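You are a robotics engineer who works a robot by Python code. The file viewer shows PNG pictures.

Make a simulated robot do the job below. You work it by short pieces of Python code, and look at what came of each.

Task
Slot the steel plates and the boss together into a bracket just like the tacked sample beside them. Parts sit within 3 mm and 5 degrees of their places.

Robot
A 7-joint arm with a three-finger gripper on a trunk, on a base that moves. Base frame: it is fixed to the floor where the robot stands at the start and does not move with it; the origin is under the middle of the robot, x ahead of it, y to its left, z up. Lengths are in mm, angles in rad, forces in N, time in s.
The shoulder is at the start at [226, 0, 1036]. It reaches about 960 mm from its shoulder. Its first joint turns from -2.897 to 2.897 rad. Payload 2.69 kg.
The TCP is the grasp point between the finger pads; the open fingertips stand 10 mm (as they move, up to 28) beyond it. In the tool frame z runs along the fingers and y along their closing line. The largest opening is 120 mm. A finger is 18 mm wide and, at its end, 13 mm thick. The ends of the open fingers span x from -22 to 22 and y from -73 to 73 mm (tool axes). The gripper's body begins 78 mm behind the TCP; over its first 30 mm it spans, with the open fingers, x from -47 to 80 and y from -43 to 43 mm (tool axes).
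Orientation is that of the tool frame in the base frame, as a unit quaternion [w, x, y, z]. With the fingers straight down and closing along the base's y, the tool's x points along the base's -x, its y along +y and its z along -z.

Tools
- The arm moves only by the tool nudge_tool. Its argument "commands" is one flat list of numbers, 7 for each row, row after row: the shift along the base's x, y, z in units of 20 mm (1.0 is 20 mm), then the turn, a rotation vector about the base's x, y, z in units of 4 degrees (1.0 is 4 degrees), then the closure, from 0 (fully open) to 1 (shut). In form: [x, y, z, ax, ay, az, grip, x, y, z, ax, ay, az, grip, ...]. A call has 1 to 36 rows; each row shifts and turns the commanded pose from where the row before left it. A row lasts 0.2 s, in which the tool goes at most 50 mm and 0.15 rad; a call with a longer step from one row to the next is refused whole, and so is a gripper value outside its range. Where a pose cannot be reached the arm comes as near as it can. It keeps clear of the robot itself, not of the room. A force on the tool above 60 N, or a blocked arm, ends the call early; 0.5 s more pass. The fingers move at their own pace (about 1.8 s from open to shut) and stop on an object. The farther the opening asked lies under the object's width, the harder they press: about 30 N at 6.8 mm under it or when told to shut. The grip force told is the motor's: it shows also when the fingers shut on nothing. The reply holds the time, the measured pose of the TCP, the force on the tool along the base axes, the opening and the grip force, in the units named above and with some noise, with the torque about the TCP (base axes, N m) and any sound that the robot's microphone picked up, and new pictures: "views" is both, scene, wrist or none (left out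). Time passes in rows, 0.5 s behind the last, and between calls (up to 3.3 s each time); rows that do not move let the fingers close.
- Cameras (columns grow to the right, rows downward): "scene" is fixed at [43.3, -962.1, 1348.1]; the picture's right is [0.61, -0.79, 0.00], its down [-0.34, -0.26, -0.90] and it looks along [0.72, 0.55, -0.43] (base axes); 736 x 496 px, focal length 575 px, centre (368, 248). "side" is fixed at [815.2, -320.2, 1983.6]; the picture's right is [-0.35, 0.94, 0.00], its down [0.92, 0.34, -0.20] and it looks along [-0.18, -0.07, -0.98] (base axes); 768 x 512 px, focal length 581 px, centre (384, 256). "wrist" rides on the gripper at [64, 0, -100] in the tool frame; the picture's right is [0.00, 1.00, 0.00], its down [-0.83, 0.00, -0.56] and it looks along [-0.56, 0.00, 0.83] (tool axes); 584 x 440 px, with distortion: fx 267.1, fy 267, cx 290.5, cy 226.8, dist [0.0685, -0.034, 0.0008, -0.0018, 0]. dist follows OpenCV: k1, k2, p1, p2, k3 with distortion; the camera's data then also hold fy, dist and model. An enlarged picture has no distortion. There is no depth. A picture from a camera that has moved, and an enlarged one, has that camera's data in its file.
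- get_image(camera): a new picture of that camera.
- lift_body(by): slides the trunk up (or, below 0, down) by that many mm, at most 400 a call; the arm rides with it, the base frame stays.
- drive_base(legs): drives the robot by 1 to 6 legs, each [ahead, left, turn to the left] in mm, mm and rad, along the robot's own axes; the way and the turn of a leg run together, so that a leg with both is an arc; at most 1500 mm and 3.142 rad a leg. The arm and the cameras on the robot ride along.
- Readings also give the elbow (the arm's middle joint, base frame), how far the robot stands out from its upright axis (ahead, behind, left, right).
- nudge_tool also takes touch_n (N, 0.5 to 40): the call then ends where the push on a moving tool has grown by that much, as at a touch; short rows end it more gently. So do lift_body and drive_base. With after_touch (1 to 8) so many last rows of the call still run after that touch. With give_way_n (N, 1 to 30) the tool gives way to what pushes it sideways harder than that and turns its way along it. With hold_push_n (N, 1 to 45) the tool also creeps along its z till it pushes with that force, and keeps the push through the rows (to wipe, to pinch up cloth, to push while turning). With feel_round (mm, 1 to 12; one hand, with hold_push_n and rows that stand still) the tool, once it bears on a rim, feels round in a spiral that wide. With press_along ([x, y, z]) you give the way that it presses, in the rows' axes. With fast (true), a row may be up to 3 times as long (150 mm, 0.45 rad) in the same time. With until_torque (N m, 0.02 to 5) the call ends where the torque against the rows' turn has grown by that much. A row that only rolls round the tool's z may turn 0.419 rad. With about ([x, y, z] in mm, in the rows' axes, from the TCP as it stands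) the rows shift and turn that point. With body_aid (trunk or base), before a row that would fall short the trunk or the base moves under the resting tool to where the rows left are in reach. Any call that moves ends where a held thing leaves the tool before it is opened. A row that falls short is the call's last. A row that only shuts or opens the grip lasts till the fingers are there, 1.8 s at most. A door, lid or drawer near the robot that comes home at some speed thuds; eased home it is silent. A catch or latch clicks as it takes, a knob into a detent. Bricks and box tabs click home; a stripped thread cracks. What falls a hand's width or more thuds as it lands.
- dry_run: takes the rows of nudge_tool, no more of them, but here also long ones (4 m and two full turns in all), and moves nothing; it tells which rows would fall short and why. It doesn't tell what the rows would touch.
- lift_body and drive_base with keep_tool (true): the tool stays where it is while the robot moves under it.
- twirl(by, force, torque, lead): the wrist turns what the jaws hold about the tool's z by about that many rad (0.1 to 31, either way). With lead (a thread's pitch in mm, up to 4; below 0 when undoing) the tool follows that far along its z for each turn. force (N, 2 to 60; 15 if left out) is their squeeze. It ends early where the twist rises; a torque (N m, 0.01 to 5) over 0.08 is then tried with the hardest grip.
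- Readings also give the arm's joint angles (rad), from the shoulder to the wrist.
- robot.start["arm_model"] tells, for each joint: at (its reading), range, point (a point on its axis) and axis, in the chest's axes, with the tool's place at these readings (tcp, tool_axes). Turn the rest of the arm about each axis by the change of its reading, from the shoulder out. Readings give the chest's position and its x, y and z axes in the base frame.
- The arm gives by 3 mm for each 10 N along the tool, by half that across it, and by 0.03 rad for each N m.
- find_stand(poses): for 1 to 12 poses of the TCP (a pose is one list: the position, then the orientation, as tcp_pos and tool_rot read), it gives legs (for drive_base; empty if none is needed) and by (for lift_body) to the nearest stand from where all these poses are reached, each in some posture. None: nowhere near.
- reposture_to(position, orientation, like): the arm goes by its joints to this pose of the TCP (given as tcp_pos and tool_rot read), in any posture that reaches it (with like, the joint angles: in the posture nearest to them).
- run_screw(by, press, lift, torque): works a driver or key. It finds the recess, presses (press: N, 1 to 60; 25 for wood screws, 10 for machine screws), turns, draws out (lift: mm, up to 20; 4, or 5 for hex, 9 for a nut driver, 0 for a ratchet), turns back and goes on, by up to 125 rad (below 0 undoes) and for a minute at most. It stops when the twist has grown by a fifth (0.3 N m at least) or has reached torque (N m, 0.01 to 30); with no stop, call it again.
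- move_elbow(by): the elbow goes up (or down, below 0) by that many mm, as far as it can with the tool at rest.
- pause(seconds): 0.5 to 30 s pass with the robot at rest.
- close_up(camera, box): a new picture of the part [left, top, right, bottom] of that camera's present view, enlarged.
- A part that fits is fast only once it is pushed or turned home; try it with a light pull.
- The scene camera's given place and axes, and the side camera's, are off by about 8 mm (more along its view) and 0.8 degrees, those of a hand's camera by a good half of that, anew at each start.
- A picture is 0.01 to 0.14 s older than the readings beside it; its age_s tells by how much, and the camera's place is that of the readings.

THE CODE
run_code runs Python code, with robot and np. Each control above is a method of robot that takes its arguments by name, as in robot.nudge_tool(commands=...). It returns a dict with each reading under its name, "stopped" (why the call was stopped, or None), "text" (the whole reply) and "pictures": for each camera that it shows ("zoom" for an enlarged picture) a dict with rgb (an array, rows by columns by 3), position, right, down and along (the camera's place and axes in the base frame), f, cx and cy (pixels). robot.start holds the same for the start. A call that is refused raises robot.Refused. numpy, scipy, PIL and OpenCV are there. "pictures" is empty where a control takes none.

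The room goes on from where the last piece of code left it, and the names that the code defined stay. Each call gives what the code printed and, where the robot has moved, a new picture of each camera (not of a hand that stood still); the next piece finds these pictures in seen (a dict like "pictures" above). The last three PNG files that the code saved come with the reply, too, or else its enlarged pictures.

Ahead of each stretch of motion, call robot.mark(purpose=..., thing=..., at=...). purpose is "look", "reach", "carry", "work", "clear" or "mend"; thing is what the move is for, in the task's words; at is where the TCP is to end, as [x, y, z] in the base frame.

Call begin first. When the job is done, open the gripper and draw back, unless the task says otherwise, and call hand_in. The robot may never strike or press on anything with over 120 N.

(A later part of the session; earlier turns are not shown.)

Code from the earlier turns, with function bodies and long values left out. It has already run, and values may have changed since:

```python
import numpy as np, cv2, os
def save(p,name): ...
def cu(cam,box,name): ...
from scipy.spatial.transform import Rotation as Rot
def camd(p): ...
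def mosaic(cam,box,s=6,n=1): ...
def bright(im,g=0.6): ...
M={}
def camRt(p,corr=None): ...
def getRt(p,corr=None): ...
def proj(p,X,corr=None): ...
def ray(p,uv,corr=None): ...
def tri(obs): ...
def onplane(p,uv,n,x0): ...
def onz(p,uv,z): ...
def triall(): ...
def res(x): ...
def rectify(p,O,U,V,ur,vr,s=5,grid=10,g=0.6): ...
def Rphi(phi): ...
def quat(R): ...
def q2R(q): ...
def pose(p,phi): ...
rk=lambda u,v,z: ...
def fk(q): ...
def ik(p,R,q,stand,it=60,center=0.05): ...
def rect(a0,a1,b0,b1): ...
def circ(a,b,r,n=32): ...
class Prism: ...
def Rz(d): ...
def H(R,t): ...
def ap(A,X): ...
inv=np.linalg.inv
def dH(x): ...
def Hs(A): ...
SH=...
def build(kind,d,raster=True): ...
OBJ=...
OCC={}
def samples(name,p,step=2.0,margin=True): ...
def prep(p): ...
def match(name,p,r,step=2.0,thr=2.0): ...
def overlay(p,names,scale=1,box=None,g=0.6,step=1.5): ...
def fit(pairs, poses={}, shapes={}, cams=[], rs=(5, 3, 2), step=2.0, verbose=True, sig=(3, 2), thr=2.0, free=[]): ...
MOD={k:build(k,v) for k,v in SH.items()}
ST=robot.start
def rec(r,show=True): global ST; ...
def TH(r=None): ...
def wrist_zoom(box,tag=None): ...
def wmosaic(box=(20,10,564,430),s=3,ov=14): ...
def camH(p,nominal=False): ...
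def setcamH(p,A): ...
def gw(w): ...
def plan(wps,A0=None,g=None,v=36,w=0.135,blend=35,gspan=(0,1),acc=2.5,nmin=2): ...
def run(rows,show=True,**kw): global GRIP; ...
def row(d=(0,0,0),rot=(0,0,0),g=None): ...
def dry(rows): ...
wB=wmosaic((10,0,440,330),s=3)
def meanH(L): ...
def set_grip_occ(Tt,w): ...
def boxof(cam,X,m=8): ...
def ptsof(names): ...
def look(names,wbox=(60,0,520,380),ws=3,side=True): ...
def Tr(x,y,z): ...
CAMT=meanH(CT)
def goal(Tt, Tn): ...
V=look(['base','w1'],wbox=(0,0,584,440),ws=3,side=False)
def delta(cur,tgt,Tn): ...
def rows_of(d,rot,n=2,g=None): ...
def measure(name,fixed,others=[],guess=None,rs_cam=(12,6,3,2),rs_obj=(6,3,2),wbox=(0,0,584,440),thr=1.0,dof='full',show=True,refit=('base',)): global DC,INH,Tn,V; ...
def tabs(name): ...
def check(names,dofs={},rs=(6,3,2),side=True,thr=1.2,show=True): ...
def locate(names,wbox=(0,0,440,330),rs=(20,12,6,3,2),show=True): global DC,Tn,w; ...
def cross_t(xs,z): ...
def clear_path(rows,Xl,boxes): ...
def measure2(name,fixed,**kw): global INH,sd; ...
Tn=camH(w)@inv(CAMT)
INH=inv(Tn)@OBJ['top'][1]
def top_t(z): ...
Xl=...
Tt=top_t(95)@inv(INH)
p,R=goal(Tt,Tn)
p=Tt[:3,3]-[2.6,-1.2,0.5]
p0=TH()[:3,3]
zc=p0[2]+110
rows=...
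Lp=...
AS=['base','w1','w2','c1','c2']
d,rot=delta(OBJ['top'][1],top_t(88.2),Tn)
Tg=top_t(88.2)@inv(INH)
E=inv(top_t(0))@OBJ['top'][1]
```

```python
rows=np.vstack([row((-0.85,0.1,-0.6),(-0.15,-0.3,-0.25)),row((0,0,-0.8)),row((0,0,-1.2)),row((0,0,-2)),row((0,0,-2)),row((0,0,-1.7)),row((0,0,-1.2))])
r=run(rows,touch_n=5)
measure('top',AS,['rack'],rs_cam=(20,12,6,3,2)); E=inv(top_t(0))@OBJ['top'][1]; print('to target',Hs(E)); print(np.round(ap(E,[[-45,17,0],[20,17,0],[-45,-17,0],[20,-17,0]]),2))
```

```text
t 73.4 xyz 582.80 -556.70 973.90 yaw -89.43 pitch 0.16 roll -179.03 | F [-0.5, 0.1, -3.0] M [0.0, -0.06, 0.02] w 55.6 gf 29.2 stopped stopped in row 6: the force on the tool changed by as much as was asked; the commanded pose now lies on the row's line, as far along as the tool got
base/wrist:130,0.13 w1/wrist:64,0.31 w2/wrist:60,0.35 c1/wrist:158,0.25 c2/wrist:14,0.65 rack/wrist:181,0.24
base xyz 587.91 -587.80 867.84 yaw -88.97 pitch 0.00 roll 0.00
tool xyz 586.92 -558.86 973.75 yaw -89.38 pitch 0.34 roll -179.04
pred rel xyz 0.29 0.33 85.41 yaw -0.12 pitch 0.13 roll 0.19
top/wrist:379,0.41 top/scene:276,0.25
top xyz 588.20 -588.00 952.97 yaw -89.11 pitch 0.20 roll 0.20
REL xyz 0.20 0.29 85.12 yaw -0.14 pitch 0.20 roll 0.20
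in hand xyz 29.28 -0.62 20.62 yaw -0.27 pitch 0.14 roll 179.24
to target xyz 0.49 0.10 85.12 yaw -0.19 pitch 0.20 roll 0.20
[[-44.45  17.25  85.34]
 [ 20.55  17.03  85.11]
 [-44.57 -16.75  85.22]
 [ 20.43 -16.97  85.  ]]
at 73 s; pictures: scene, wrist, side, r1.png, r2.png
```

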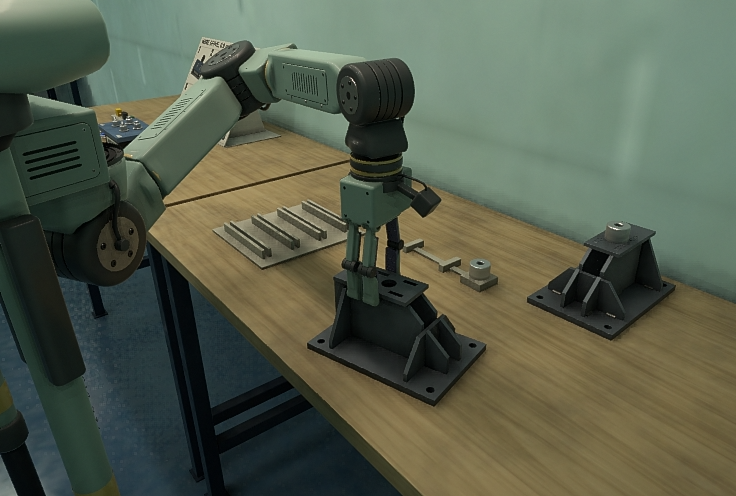

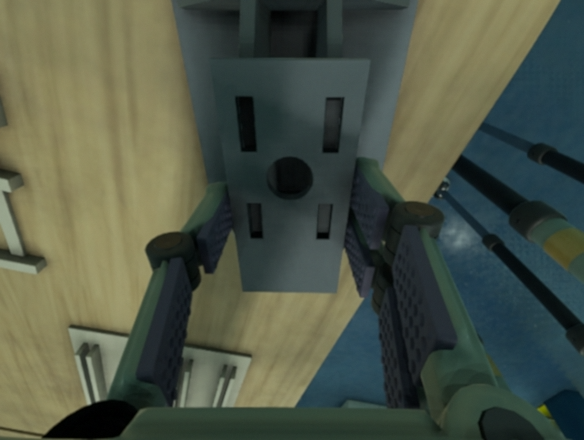

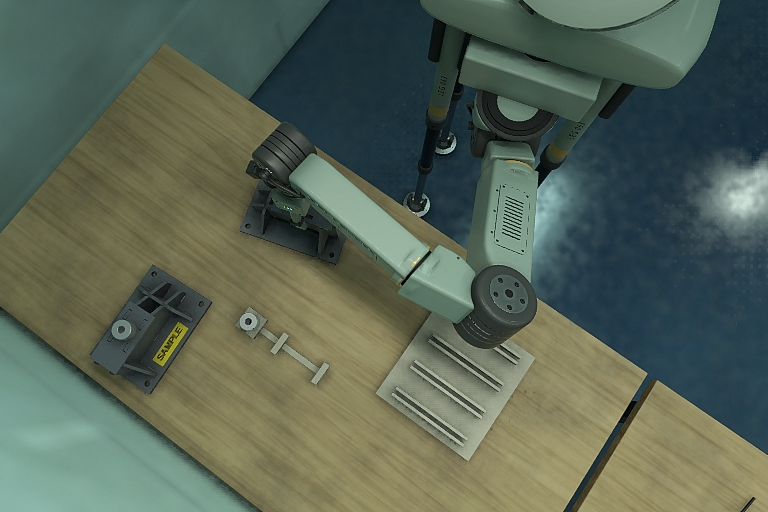

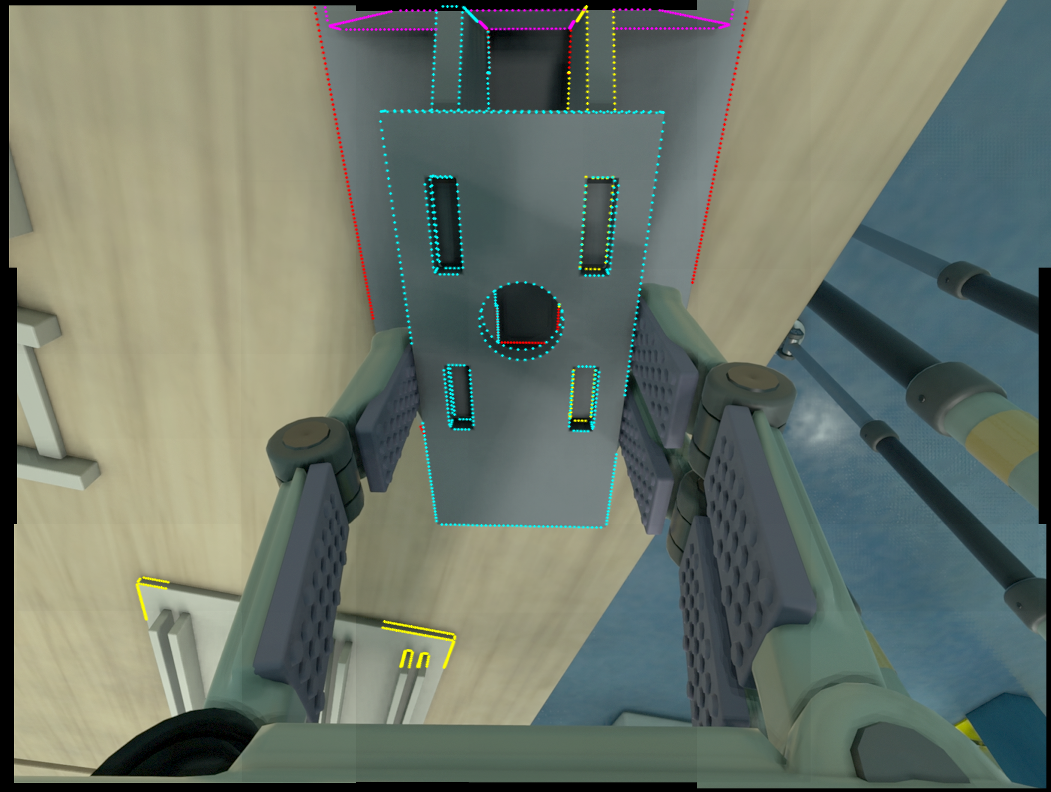

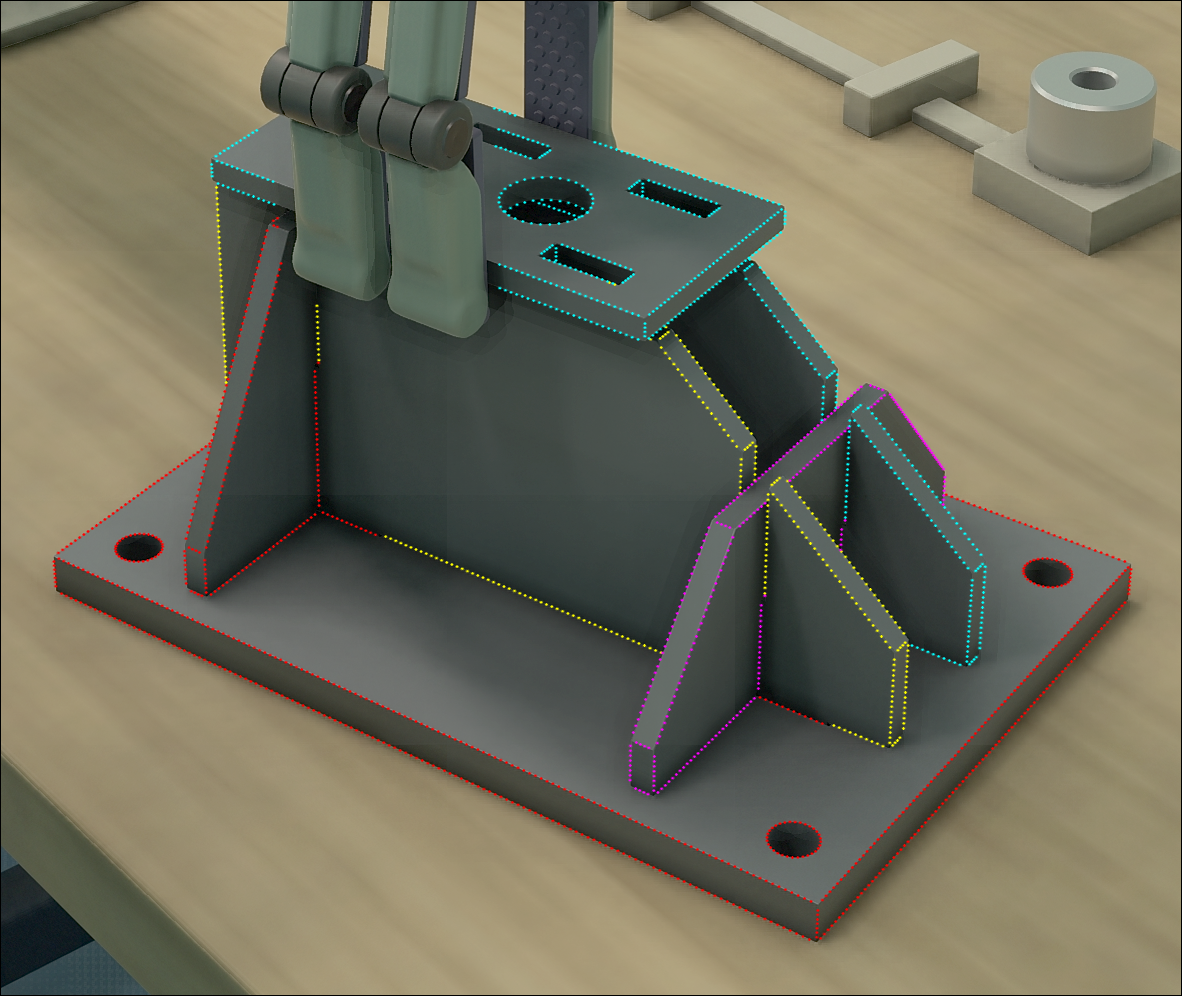

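```python
rows=np.vstack([row((0,0.4,-0.3)),row((0,0,-1)),row((0,0,-1.5)),row((0,0,-1.5)),row((0,0,-1.2)),row((0,0,-0.8))])
r=run(rows,touch_n=10)
measure('top',AS,['rack'],rs_cam=(20,12,6,3,2)); E=inv(top_t(0))@OBJ['top'][1]; print('to target',Hs(E)); print(np.round(ap(E,[[-45,17,0],[20,17,0],[-45,-17,0],[20,-17,0]]),2))
```

```text
t 74.8 xyz 583.80 -556.50 969.60 yaw -89.35 pitch -0.00 roll -179.19 | F [0.0, 0.6, 2.3] M [-0.12, 0.1, -0.02] w 55.6 gf 29.5 stopped None
base/wrist:127,0.24 w1/wrist:110,0.24 w2/wrist:89,0.28 c1/wrist:125,0.33 c2/wrist:14,0.39 rack/wrist:176,0.24
base xyz 587.91 -587.80 867.84 yaw -88.97 pitch 0.00 roll 0.00
tool xyz 586.84 -558.56 968.70 yaw -89.38 pitch 0.19 roll -179.12
pred rel xyz -0.04 0.19 80.15 yaw -0.14 pitch 0.05 roll 0.12
top/wrist:335,0.39 top/scene:268,0.34
top xyz 588.08 -587.76 948.21 yaw -89.11 pitch -0.16 roll 0.17
REL xyz -0.04 0.17 80.36 yaw -0.14 pitch -0.16 roll 0.17
in hand xyz 29.29 -0.61 20.40 yaw -0.28 pitch 0.35 roll 179.29
to target xyz 0.25 -0.01 80.36 yaw -0.19 pitch -0.16 roll 0.17
[[-44.69  17.14  80.29]
 [ 20.3   16.92  80.47]
 [-44.81 -16.86  80.19]
 [ 20.19 -17.08  80.37]]
at 75 s; pictures: scene, wrist, side, r1.png, r2.png
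```

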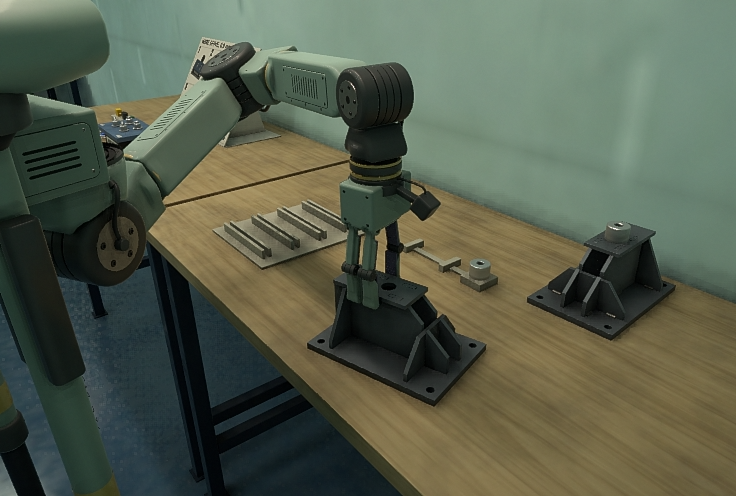

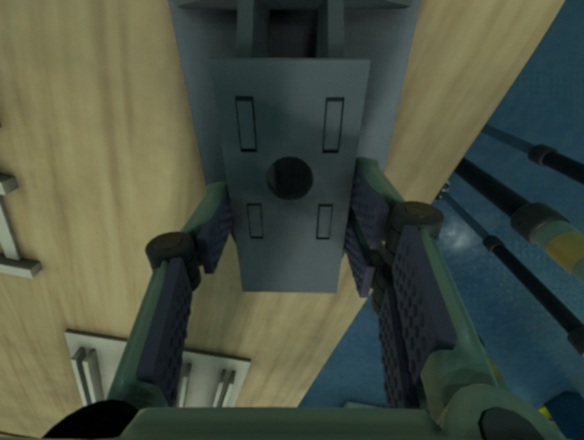

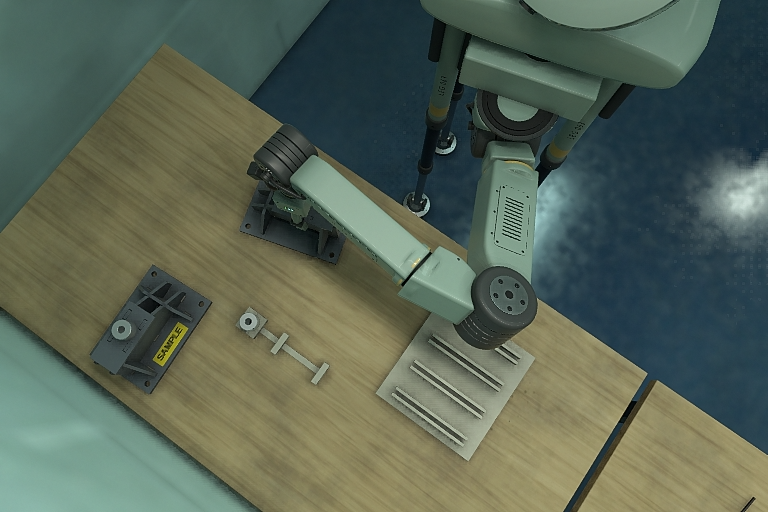

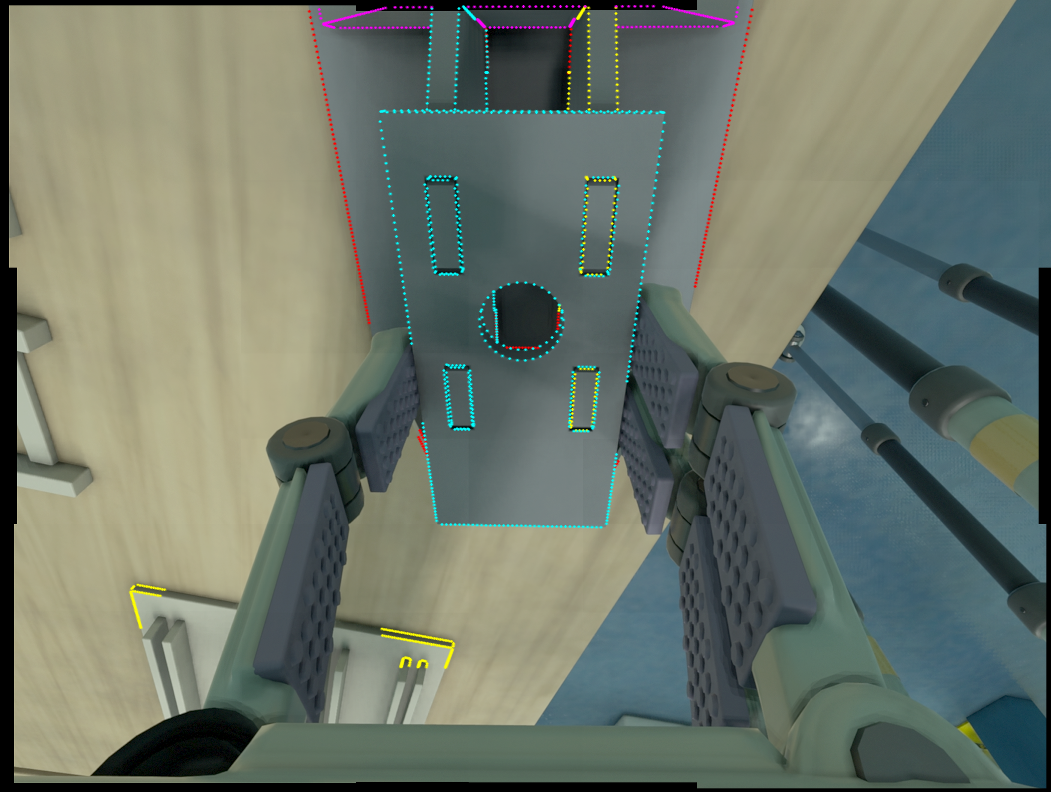

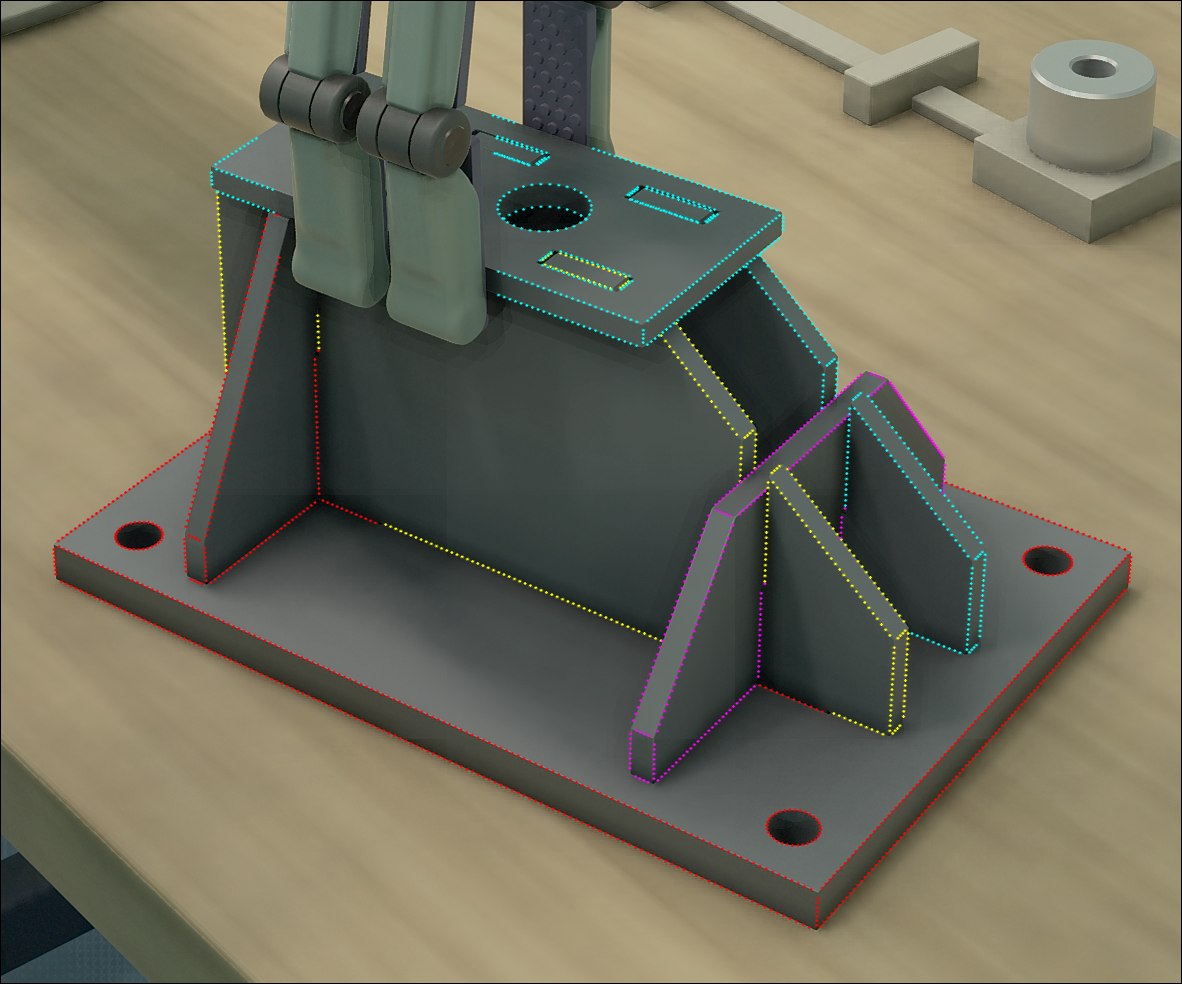

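```python
BIAS_t=Tn[:3,3]-TH()[:3,3]; print(BIAS_t)
p0=TH()[:3,3]
robot.mark(purpose='clear',thing='top plate',at=[float(p0[0]),float(p0[1]),float(p0[2]+35)])
run(row(g=gw(70)))
bp=OBJ['boss'][1][:3,3]; p=bp+[0,0,33.5]-[4.0,0.0,-0.5]; R=Rphi(-89)@Rot.from_rotvec([np.radians(0.5),0,0]).as_matrix()
zc=p0[2]+38
rows=plan([(np.r_[p0[:2],zc],None),(np.r_[(p0*0.55+p*0.45)[:2],zc],None),(p+[0,0,55],R),(p,R)],g=gw(58),blend=[12,40,28],v=36,gspan=(0.3,0.8)); dry(rows)
print(np.round(p0+np.cumsum(rows[:,:3],0)*20).tolist())
robot.mark(purpose='reach',thing='boss',at=[float(x) for x in p])
r=run(rows)
AS=['base','w1','w2','c1','c2','top']
U=check(AS)
```

```text
[ 3.0420103  -2.05832156 -0.90484915]
t 75.9 xyz 583.90 -556.60 969.80 yaw -89.35 pitch 0.16 roll -179.03 | F [-0.7, 0.0, 0.8] M [0.0, -0.03, -0.05] w 70.4 gf 0.0 stopped None
12 rows: every row is in reach
[[584.0, -556.0, 976.0], [584.0, -556.0, 997.0], [611.0, -561.0, 1007.0], [644.0, -566.0, 1007.0], [677.0, -572.0, 1006.0], [709.0, -577.0, 999.0], [741.0, -582.0, 988.0], [772.0, -587.0, 976.0], [802.0, -592.0, 963.0], [815.0, -594.0, 933.0], [815.0, -594.0, 913.0], [815.0, -594.0, 906.0]]
t 78.7 xyz 815.10 -592.10 903.50 yaw -89.19 pitch -0.00 roll -179.51 | F [0.5, -0.2, 0.5] M [-0.01, -0.03, 0.02] w 58.0 gf 0.0 stopped None
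base/scene:526,0.16 base/side:577,0.16 w1/scene:182,0.24 w1/side:238,0.13 w2/scene:234,0.19 w2/side:100,0.21 c1/scene:191,0.15 c1/side:128,0.21 c2/scene:129,0.17 c2/side:204,0.10 top/scene:271,0.16 top/side:151,0.10
base xyz 587.90 -587.78 867.84 yaw -88.96 pitch 0.00 roll 0.00
w1 xyz 605.09 -587.23 867.98 yaw -88.89 pitch 0.02 roll 0.03
w2 xyz 571.12 -587.83 868.09 yaw -88.93 pitch 0.08 roll 0.05
c1 xyz 589.28 -642.36 868.04 yaw 1.07 pitch 0.13 roll -0.04
c2 xyz 586.84 -522.00 868.19 yaw 1.10 pitch 0.04 roll 0.23
top xyz 588.09 -587.60 948.09 yaw -89.11 pitch 0.03 roll 0.03
rel w1 xyz -0.24 17.20 0.14 yaw 0.07 pitch 0.02 roll 0.03
rel w2 xyz -0.26 -16.78 0.25 yaw 0.03 pitch 0.08 roll 0.05
rel c1 xyz 54.60 0.40 0.20 yaw 90.03 pitch 0.13 roll -0.04
rel c2 xyz -65.79 0.14 0.35 yaw 90.06 pitch 0.04 roll 0.23
rel top xyz -0.18 0.20 80.24 yaw -0.15 pitch 0.03 roll 0.03
at 79 s; pictures: scene, wrist, side, r2.png, r3.png
```

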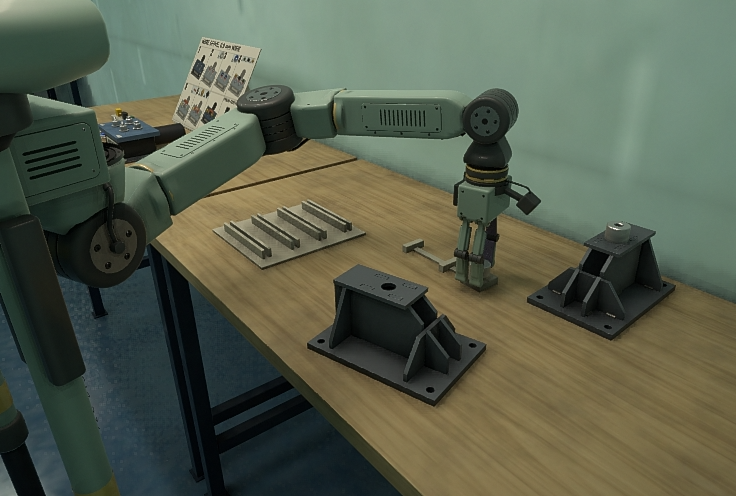

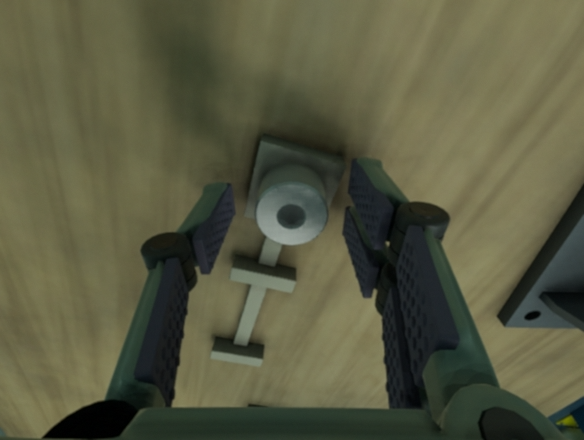

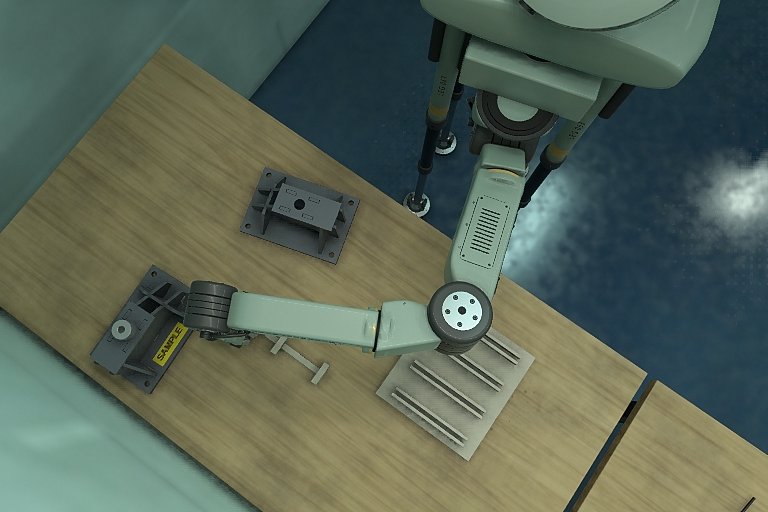

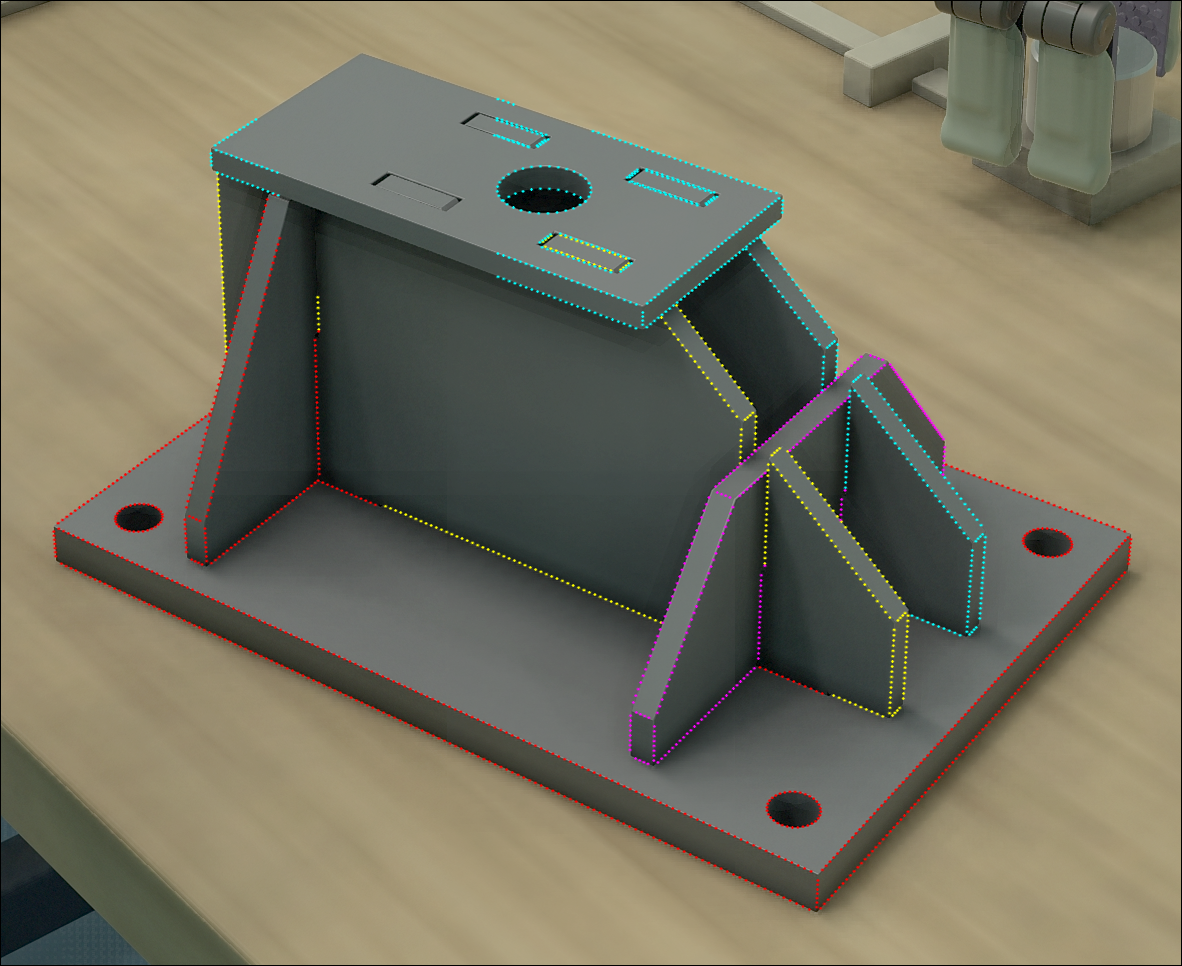

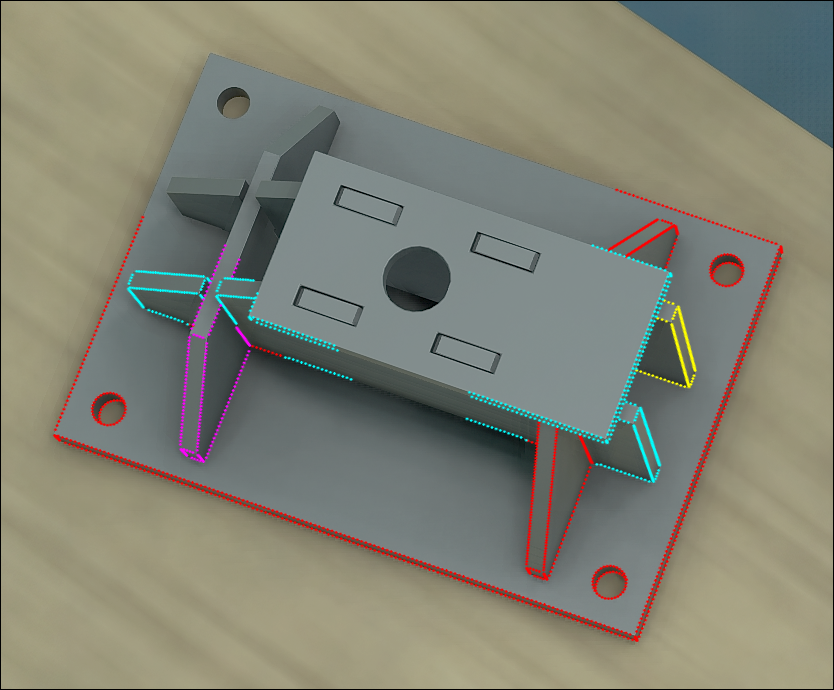

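```python
_build=build
def build(kind,d,raster=True):
    g=type('o',(),d); P=lambda *a,**k:Prism(*a,raster=raster,**k)
    if kind=='block': return [P([rect(-g.L,g.L,-g.L,g.L)],-g.t,0)]
    if kind=='boss2':
        a=P([circ(0,0,g.r),circ(0,0,g.ri)],g.z0,g.h-g.c); a.E=a.E[:64]
        b=P([circ(0,0,g.r-g.c),circ(0,0,g.ri+g.c)],g.h-g.c,g.h); b.E=b.E[1::2]
        s=P([circ(0,0,g.rs)],-g.ls,0); s.E=s.E[0::2]
        return [a,b,s]
    return _build(kind,d,raster)
SH['block']=dict(L=22,t=14); SH['boss2']=dict(r=17.05,ri=6,h=24,c=1.0,z0=0.0,rs=10,ls=6)
MOD['block']=build('block',SH['block']); MOD['boss2']=build('boss2',SH['boss2'])
OBJ['block']=['block',H(Rz(-15),[818.6,-594.0,872])]; OBJ['boss'][0]='boss2'; OBJ['Sboss'][0]='boss2'
OCC.clear()
fit([(n,M[k]) for n in('block','boss') for k in('sc_top','sd_top')]+[('Sboss',M[k]) for k in('sc_sample','sd_sample')],poses={'block':'flat','boss':'xyz','Sboss':'xyz'},shapes={'block':['L','t'],'boss2':['r','h','c','ri']},rs=(4,2,1.5),step=1.5)
print('sample boss rel',Hs(inv(OBJ['Sb'][1])@OBJ['Sboss'][1]),'| top',Hs(inv(OBJ['Sb'][1])@OBJ['St'][1]))
DC=inv(camH(wB,True))@camH(wB)
w=wmosaic((170,90,584,400),s=3); A=camH(w,True)@DC; A[:3,3]+=[3.5,0,0]; setcamH(w,A); set_grip_occ(A@inv(CAMT),58)
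fit([(n,w) for n in('block','boss','base','c2')],free=[[w]],rs=(25,15,8,4,2)); Tn=camH(w)@inv(CAMT); DC=inv(camH(w,True))@camH(w)
print('tool',Hs(Tn),Tn[:3,3]-TH()[:3,3]); print('boss in tool',ap(inv(Tn),OBJ['boss'][1][:3,3]))
save(overlay(w,['block','boss','base','c2']),'r1.png'); OCC.clear(); save(overlay(M['sc_top'],['block','boss'],scale=2.5,box=(400,170,690,420)),'r2.png')
```

```text
block/scene:166,0.15 block/side:193,0.21 boss/scene:158,0.08 boss/side:166,0.06 Sboss/scene:158,0.08 Sboss/side:175,0.10
block xyz 818.76 -594.01 871.58 yaw -15.10 pitch 0.00 roll 0.00
boss xyz 818.72 -594.06 872.92 yaw 0.00 pitch 0.00 roll 0.00
Sboss xyz 907.42 -773.53 955.27 yaw 168.80 pitch 0.00 roll 0.00
block {'L': 21.89, 't': 13.7}
boss2 {'r': 17.06, 'h': 23.04, 'c': 1.01, 'ri': 5.74}
sample boss rel xyz -12.60 0.08 87.53 yaw -0.02 pitch 0.00 roll 0.00 | top xyz -0.01 0.02 80.46 yaw -0.01 pitch 0.00 roll 0.00
block/wrist:89,0.65 boss/wrist:184,0.16 base/wrist:103,0.36 c2/wrist:47,0.38
tool xyz 818.98 -592.74 903.93 yaw -89.04 pitch 0.18 roll -179.60 [ 3.87899271 -0.63762205  0.43435008]
boss in tool [ 1.41821179  0.49536993 31.00249696]
at 79 s; pictures: r1.png, r2.png
```

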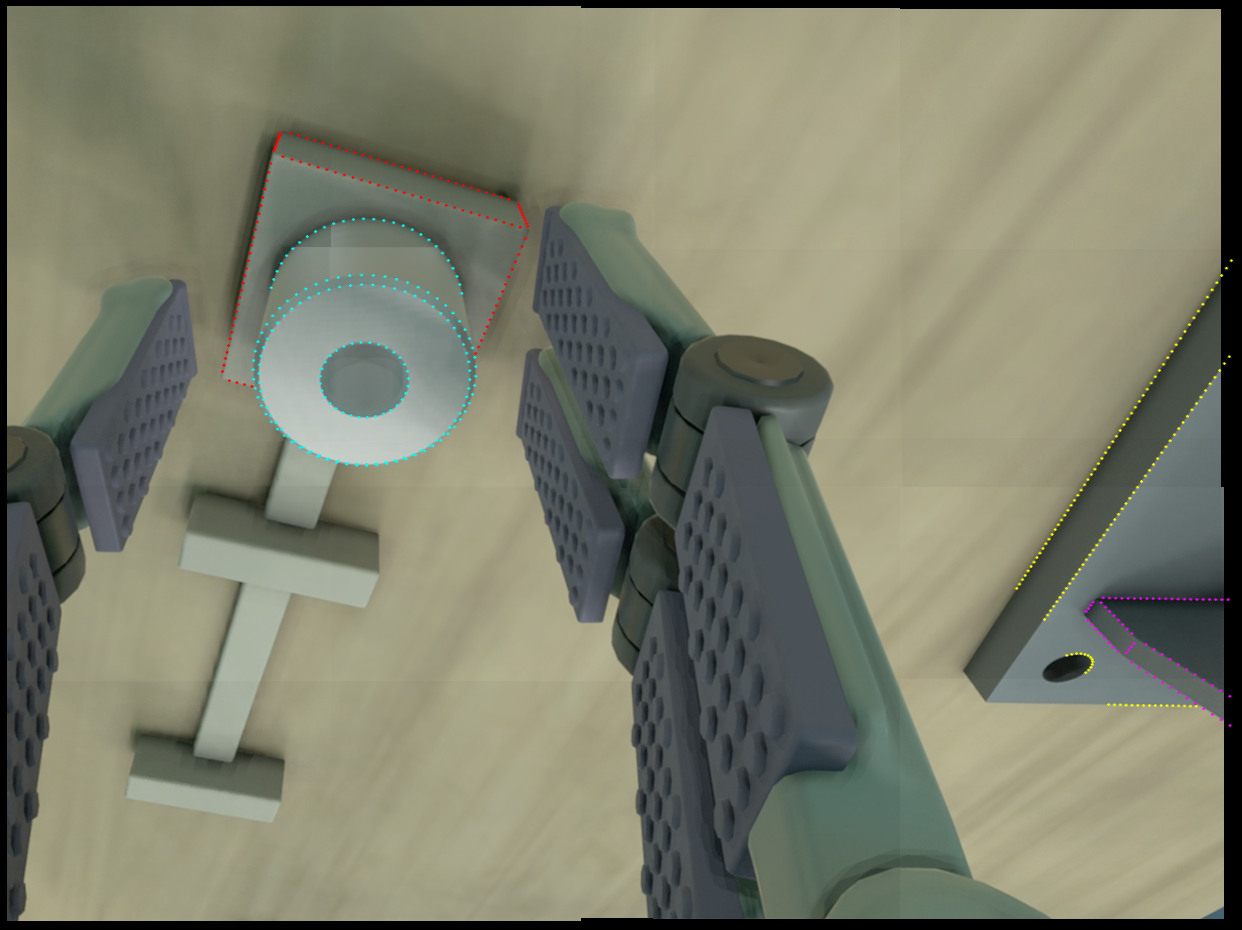

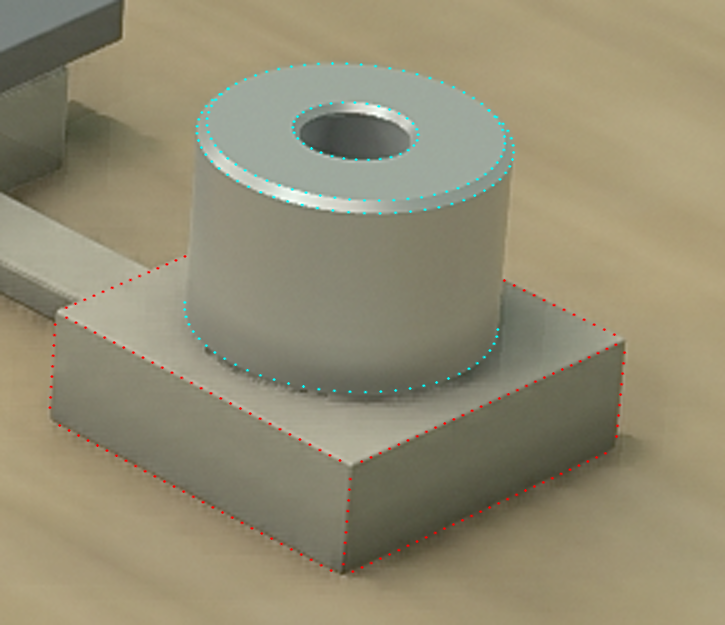

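```python
b=ap(inv(Tn),OBJ['boss'][1][:3,3]); d=Tn[:3,:3]@((b-[0.1,-0.55,31.4])*[0.9,0.75,1]); print(d)
r=run(np.vstack([row(d,g=gw(46)),row(g=gw(27))]))
w=wmosaic((170,90,584,400),s=3); setcamH(w,camH(w,True)@DC); set_grip_occ(camH(w)@inv(CAMT),ST['width'])
fit([(n,w) for n in('block','boss','base','c2')],free=[[w]],rs=(15,8,4,2)); Tn=camH(w)@inv(CAMT); DC=inv(camH(w,True))@camH(w)
print('tool',Hs(Tn),Tn[:3,3]-TH()[:3,3]); print('boss in tool',ap(inv(Tn),OBJ['boss'][1][:3,3]))
save(overlay(w,['block','boss','base','c2'],0.8),'r1.png')
```

```text
[-0.76680312 -1.20058761  0.38837191]
t 80.0 xyz 815.80 -593.90 902.80 yaw -89.19 pitch 0.08 roll -179.59 | F [0.2, 0.3, 0.0] M [0.01, -0.01, 0.02] w 32.8 gf 23.6 stopped None
block/wrist:48,0.72 boss/wrist:160,0.20 base/wrist:125,0.35 c2/wrist:47,0.26
tool xyz 818.16 -594.92 903.72 yaw -89.08 pitch 0.26 roll -179.64 [ 2.36113259 -1.01908427  0.91946129]
boss in tool [-0.70690329 -0.37922409 30.80105846]
at 80 s; pictures: scene, wrist, side, r1.png
```

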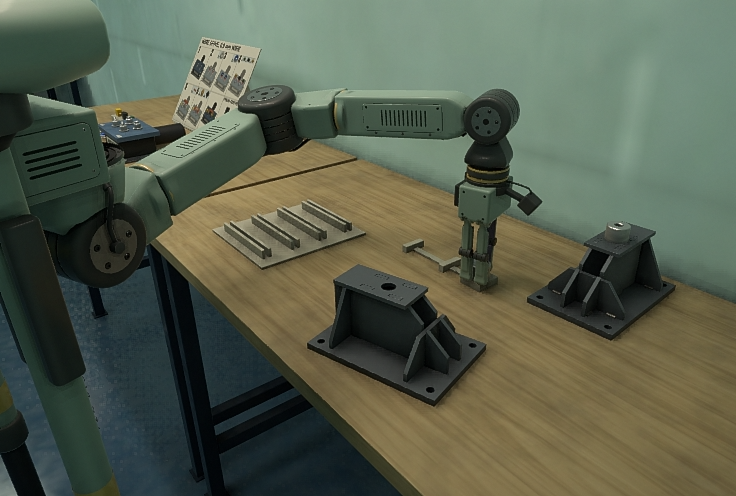

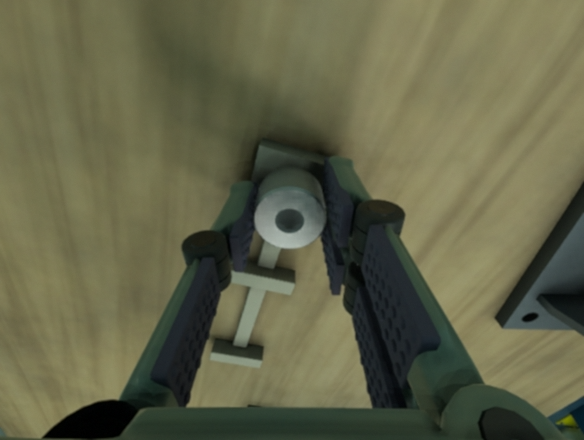

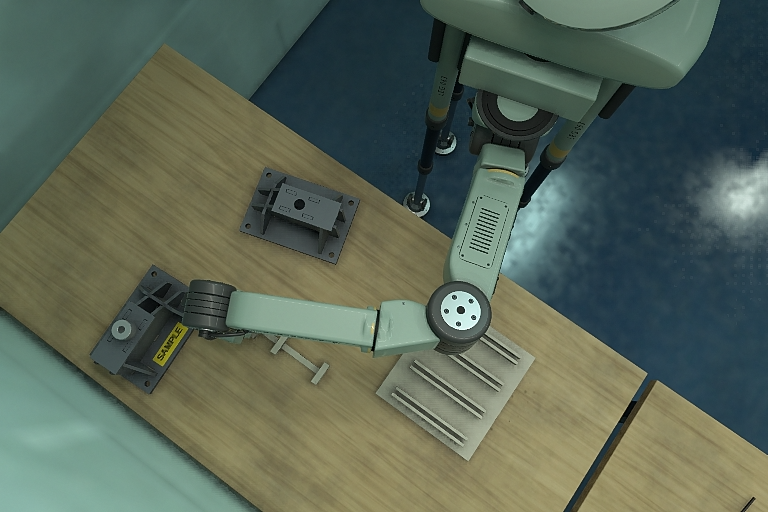

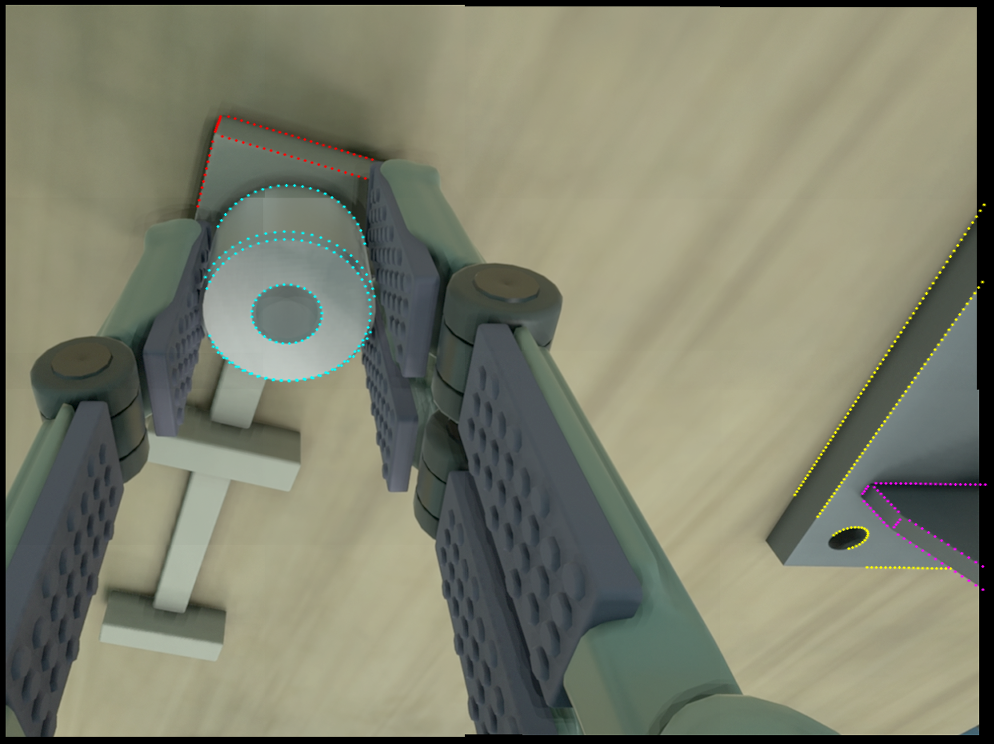

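```python
OBJ['boss'][1]=H(OBJ['top'][1][:3,:3],OBJ['boss'][1][:3,3]); INH=inv(Tn)@OBJ['boss'][1]
def boss_t(z): return OBJ['top'][1]@Tr(-12.5,0,7.05+z)   # z: gap between the boss's seat and the top plate
Tt=boss_t(18)@inv(INH); p,R=goal(Tt,Tn); p=Tt[:3,3]-[3.0,-2.0,-0.3]; p0=TH()[:3,3]; print(Hs(Tt),p)
zc=p0[2]+116
rows=plan([(p0+[0,0,55],None),(np.r_[(p0*0.45+p*0.55)[:2],zc],R),(np.r_[p[:2],zc],R),(p,R)],blend=[22,50,12],v=34,acc=3.5); dry(rows)
print(np.round(p0+np.cumsum(rows[:,:3],0)*20).tolist())
robot.mark(purpose='carry',thing='boss',at=[float(x) for x in (p-[0,0,18])])
r=run(rows)
OBJ['boss'][1]=Tt@INH
measure('boss',AS,['rack'],guess=Tt,rs_cam=(30,20,12,6,3,2),rs_obj=(10,6,3,2),dof='xyz'); print('to target',Hs(inv(boss_t(0))@OBJ['boss'][1]))
save(cv2.resize(bright(V['sc']['rgb'],0.5)[:420,380:740],None,fx=2.5,fy=2.5,interpolation=cv2.INTER_CUBIC),'r3.png')
```

```text
xyz 587.33 -575.97 1003.94 yaw -89.08 pitch 0.26 roll -179.64 [ 584.3266948  -573.96739973 1004.23656357]
13 rows: every row is in reach
[[816.0, -594.0, 907.0], [816.0, -594.0, 921.0], [815.0, -594.0, 944.0], [796.0, -592.0, 968.0], [767.0, -590.0, 981.0], [738.0, -587.0, 995.0], [709.0, -585.0, 1007.0], [678.0, -582.0, 1015.0], [646.0, -579.0, 1019.0], [614.0, -577.0, 1019.0], [591.0, -575.0, 1018.0], [584.0, -574.0, 1009.0], [584.0, -574.0, 1004.0]]
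t 83.0 xyz 583.40 -573.00 1007.10 yaw -89.19 pitch -0.00 roll -179.51 | F [0.4, 0.5, -1.2] M [-0.06, 0.02, 0.03] w 32.8 gf 22.9 stopped None
base/wrist:162,0.22 w1/wrist:110,0.49 w2/wrist:97,0.38 c1/wrist:172,0.47 top/wrist:180,0.36 rack/wrist:136,0.17
base xyz 587.91 -587.80 867.84 yaw -88.97 pitch 0.00 roll 0.00
tool xyz 587.15 -575.90 1006.35 yaw -89.02 pitch 0.21 roll -179.56
pred rel xyz -12.74 0.07 107.71 yaw -0.08 pitch -0.02 roll 0.11
boss/wrist:167,0.19 boss/scene:40,0.13
boss xyz 587.77 -575.14 975.67 yaw -89.05 pitch -0.02 roll 0.11
REL xyz -12.67 0.09 107.83 yaw -0.08 pitch -0.02 roll 0.11
in hand xyz -0.64 -0.40 30.68 yaw 0.03 pitch 0.23 roll 179.67
to target xyz 0.02 -0.12 20.53 yaw 0.06 pitch -0.05 roll 0.08
at 83 s; pictures: scene, wrist, side, r1.png, r2.png, r3.png
```

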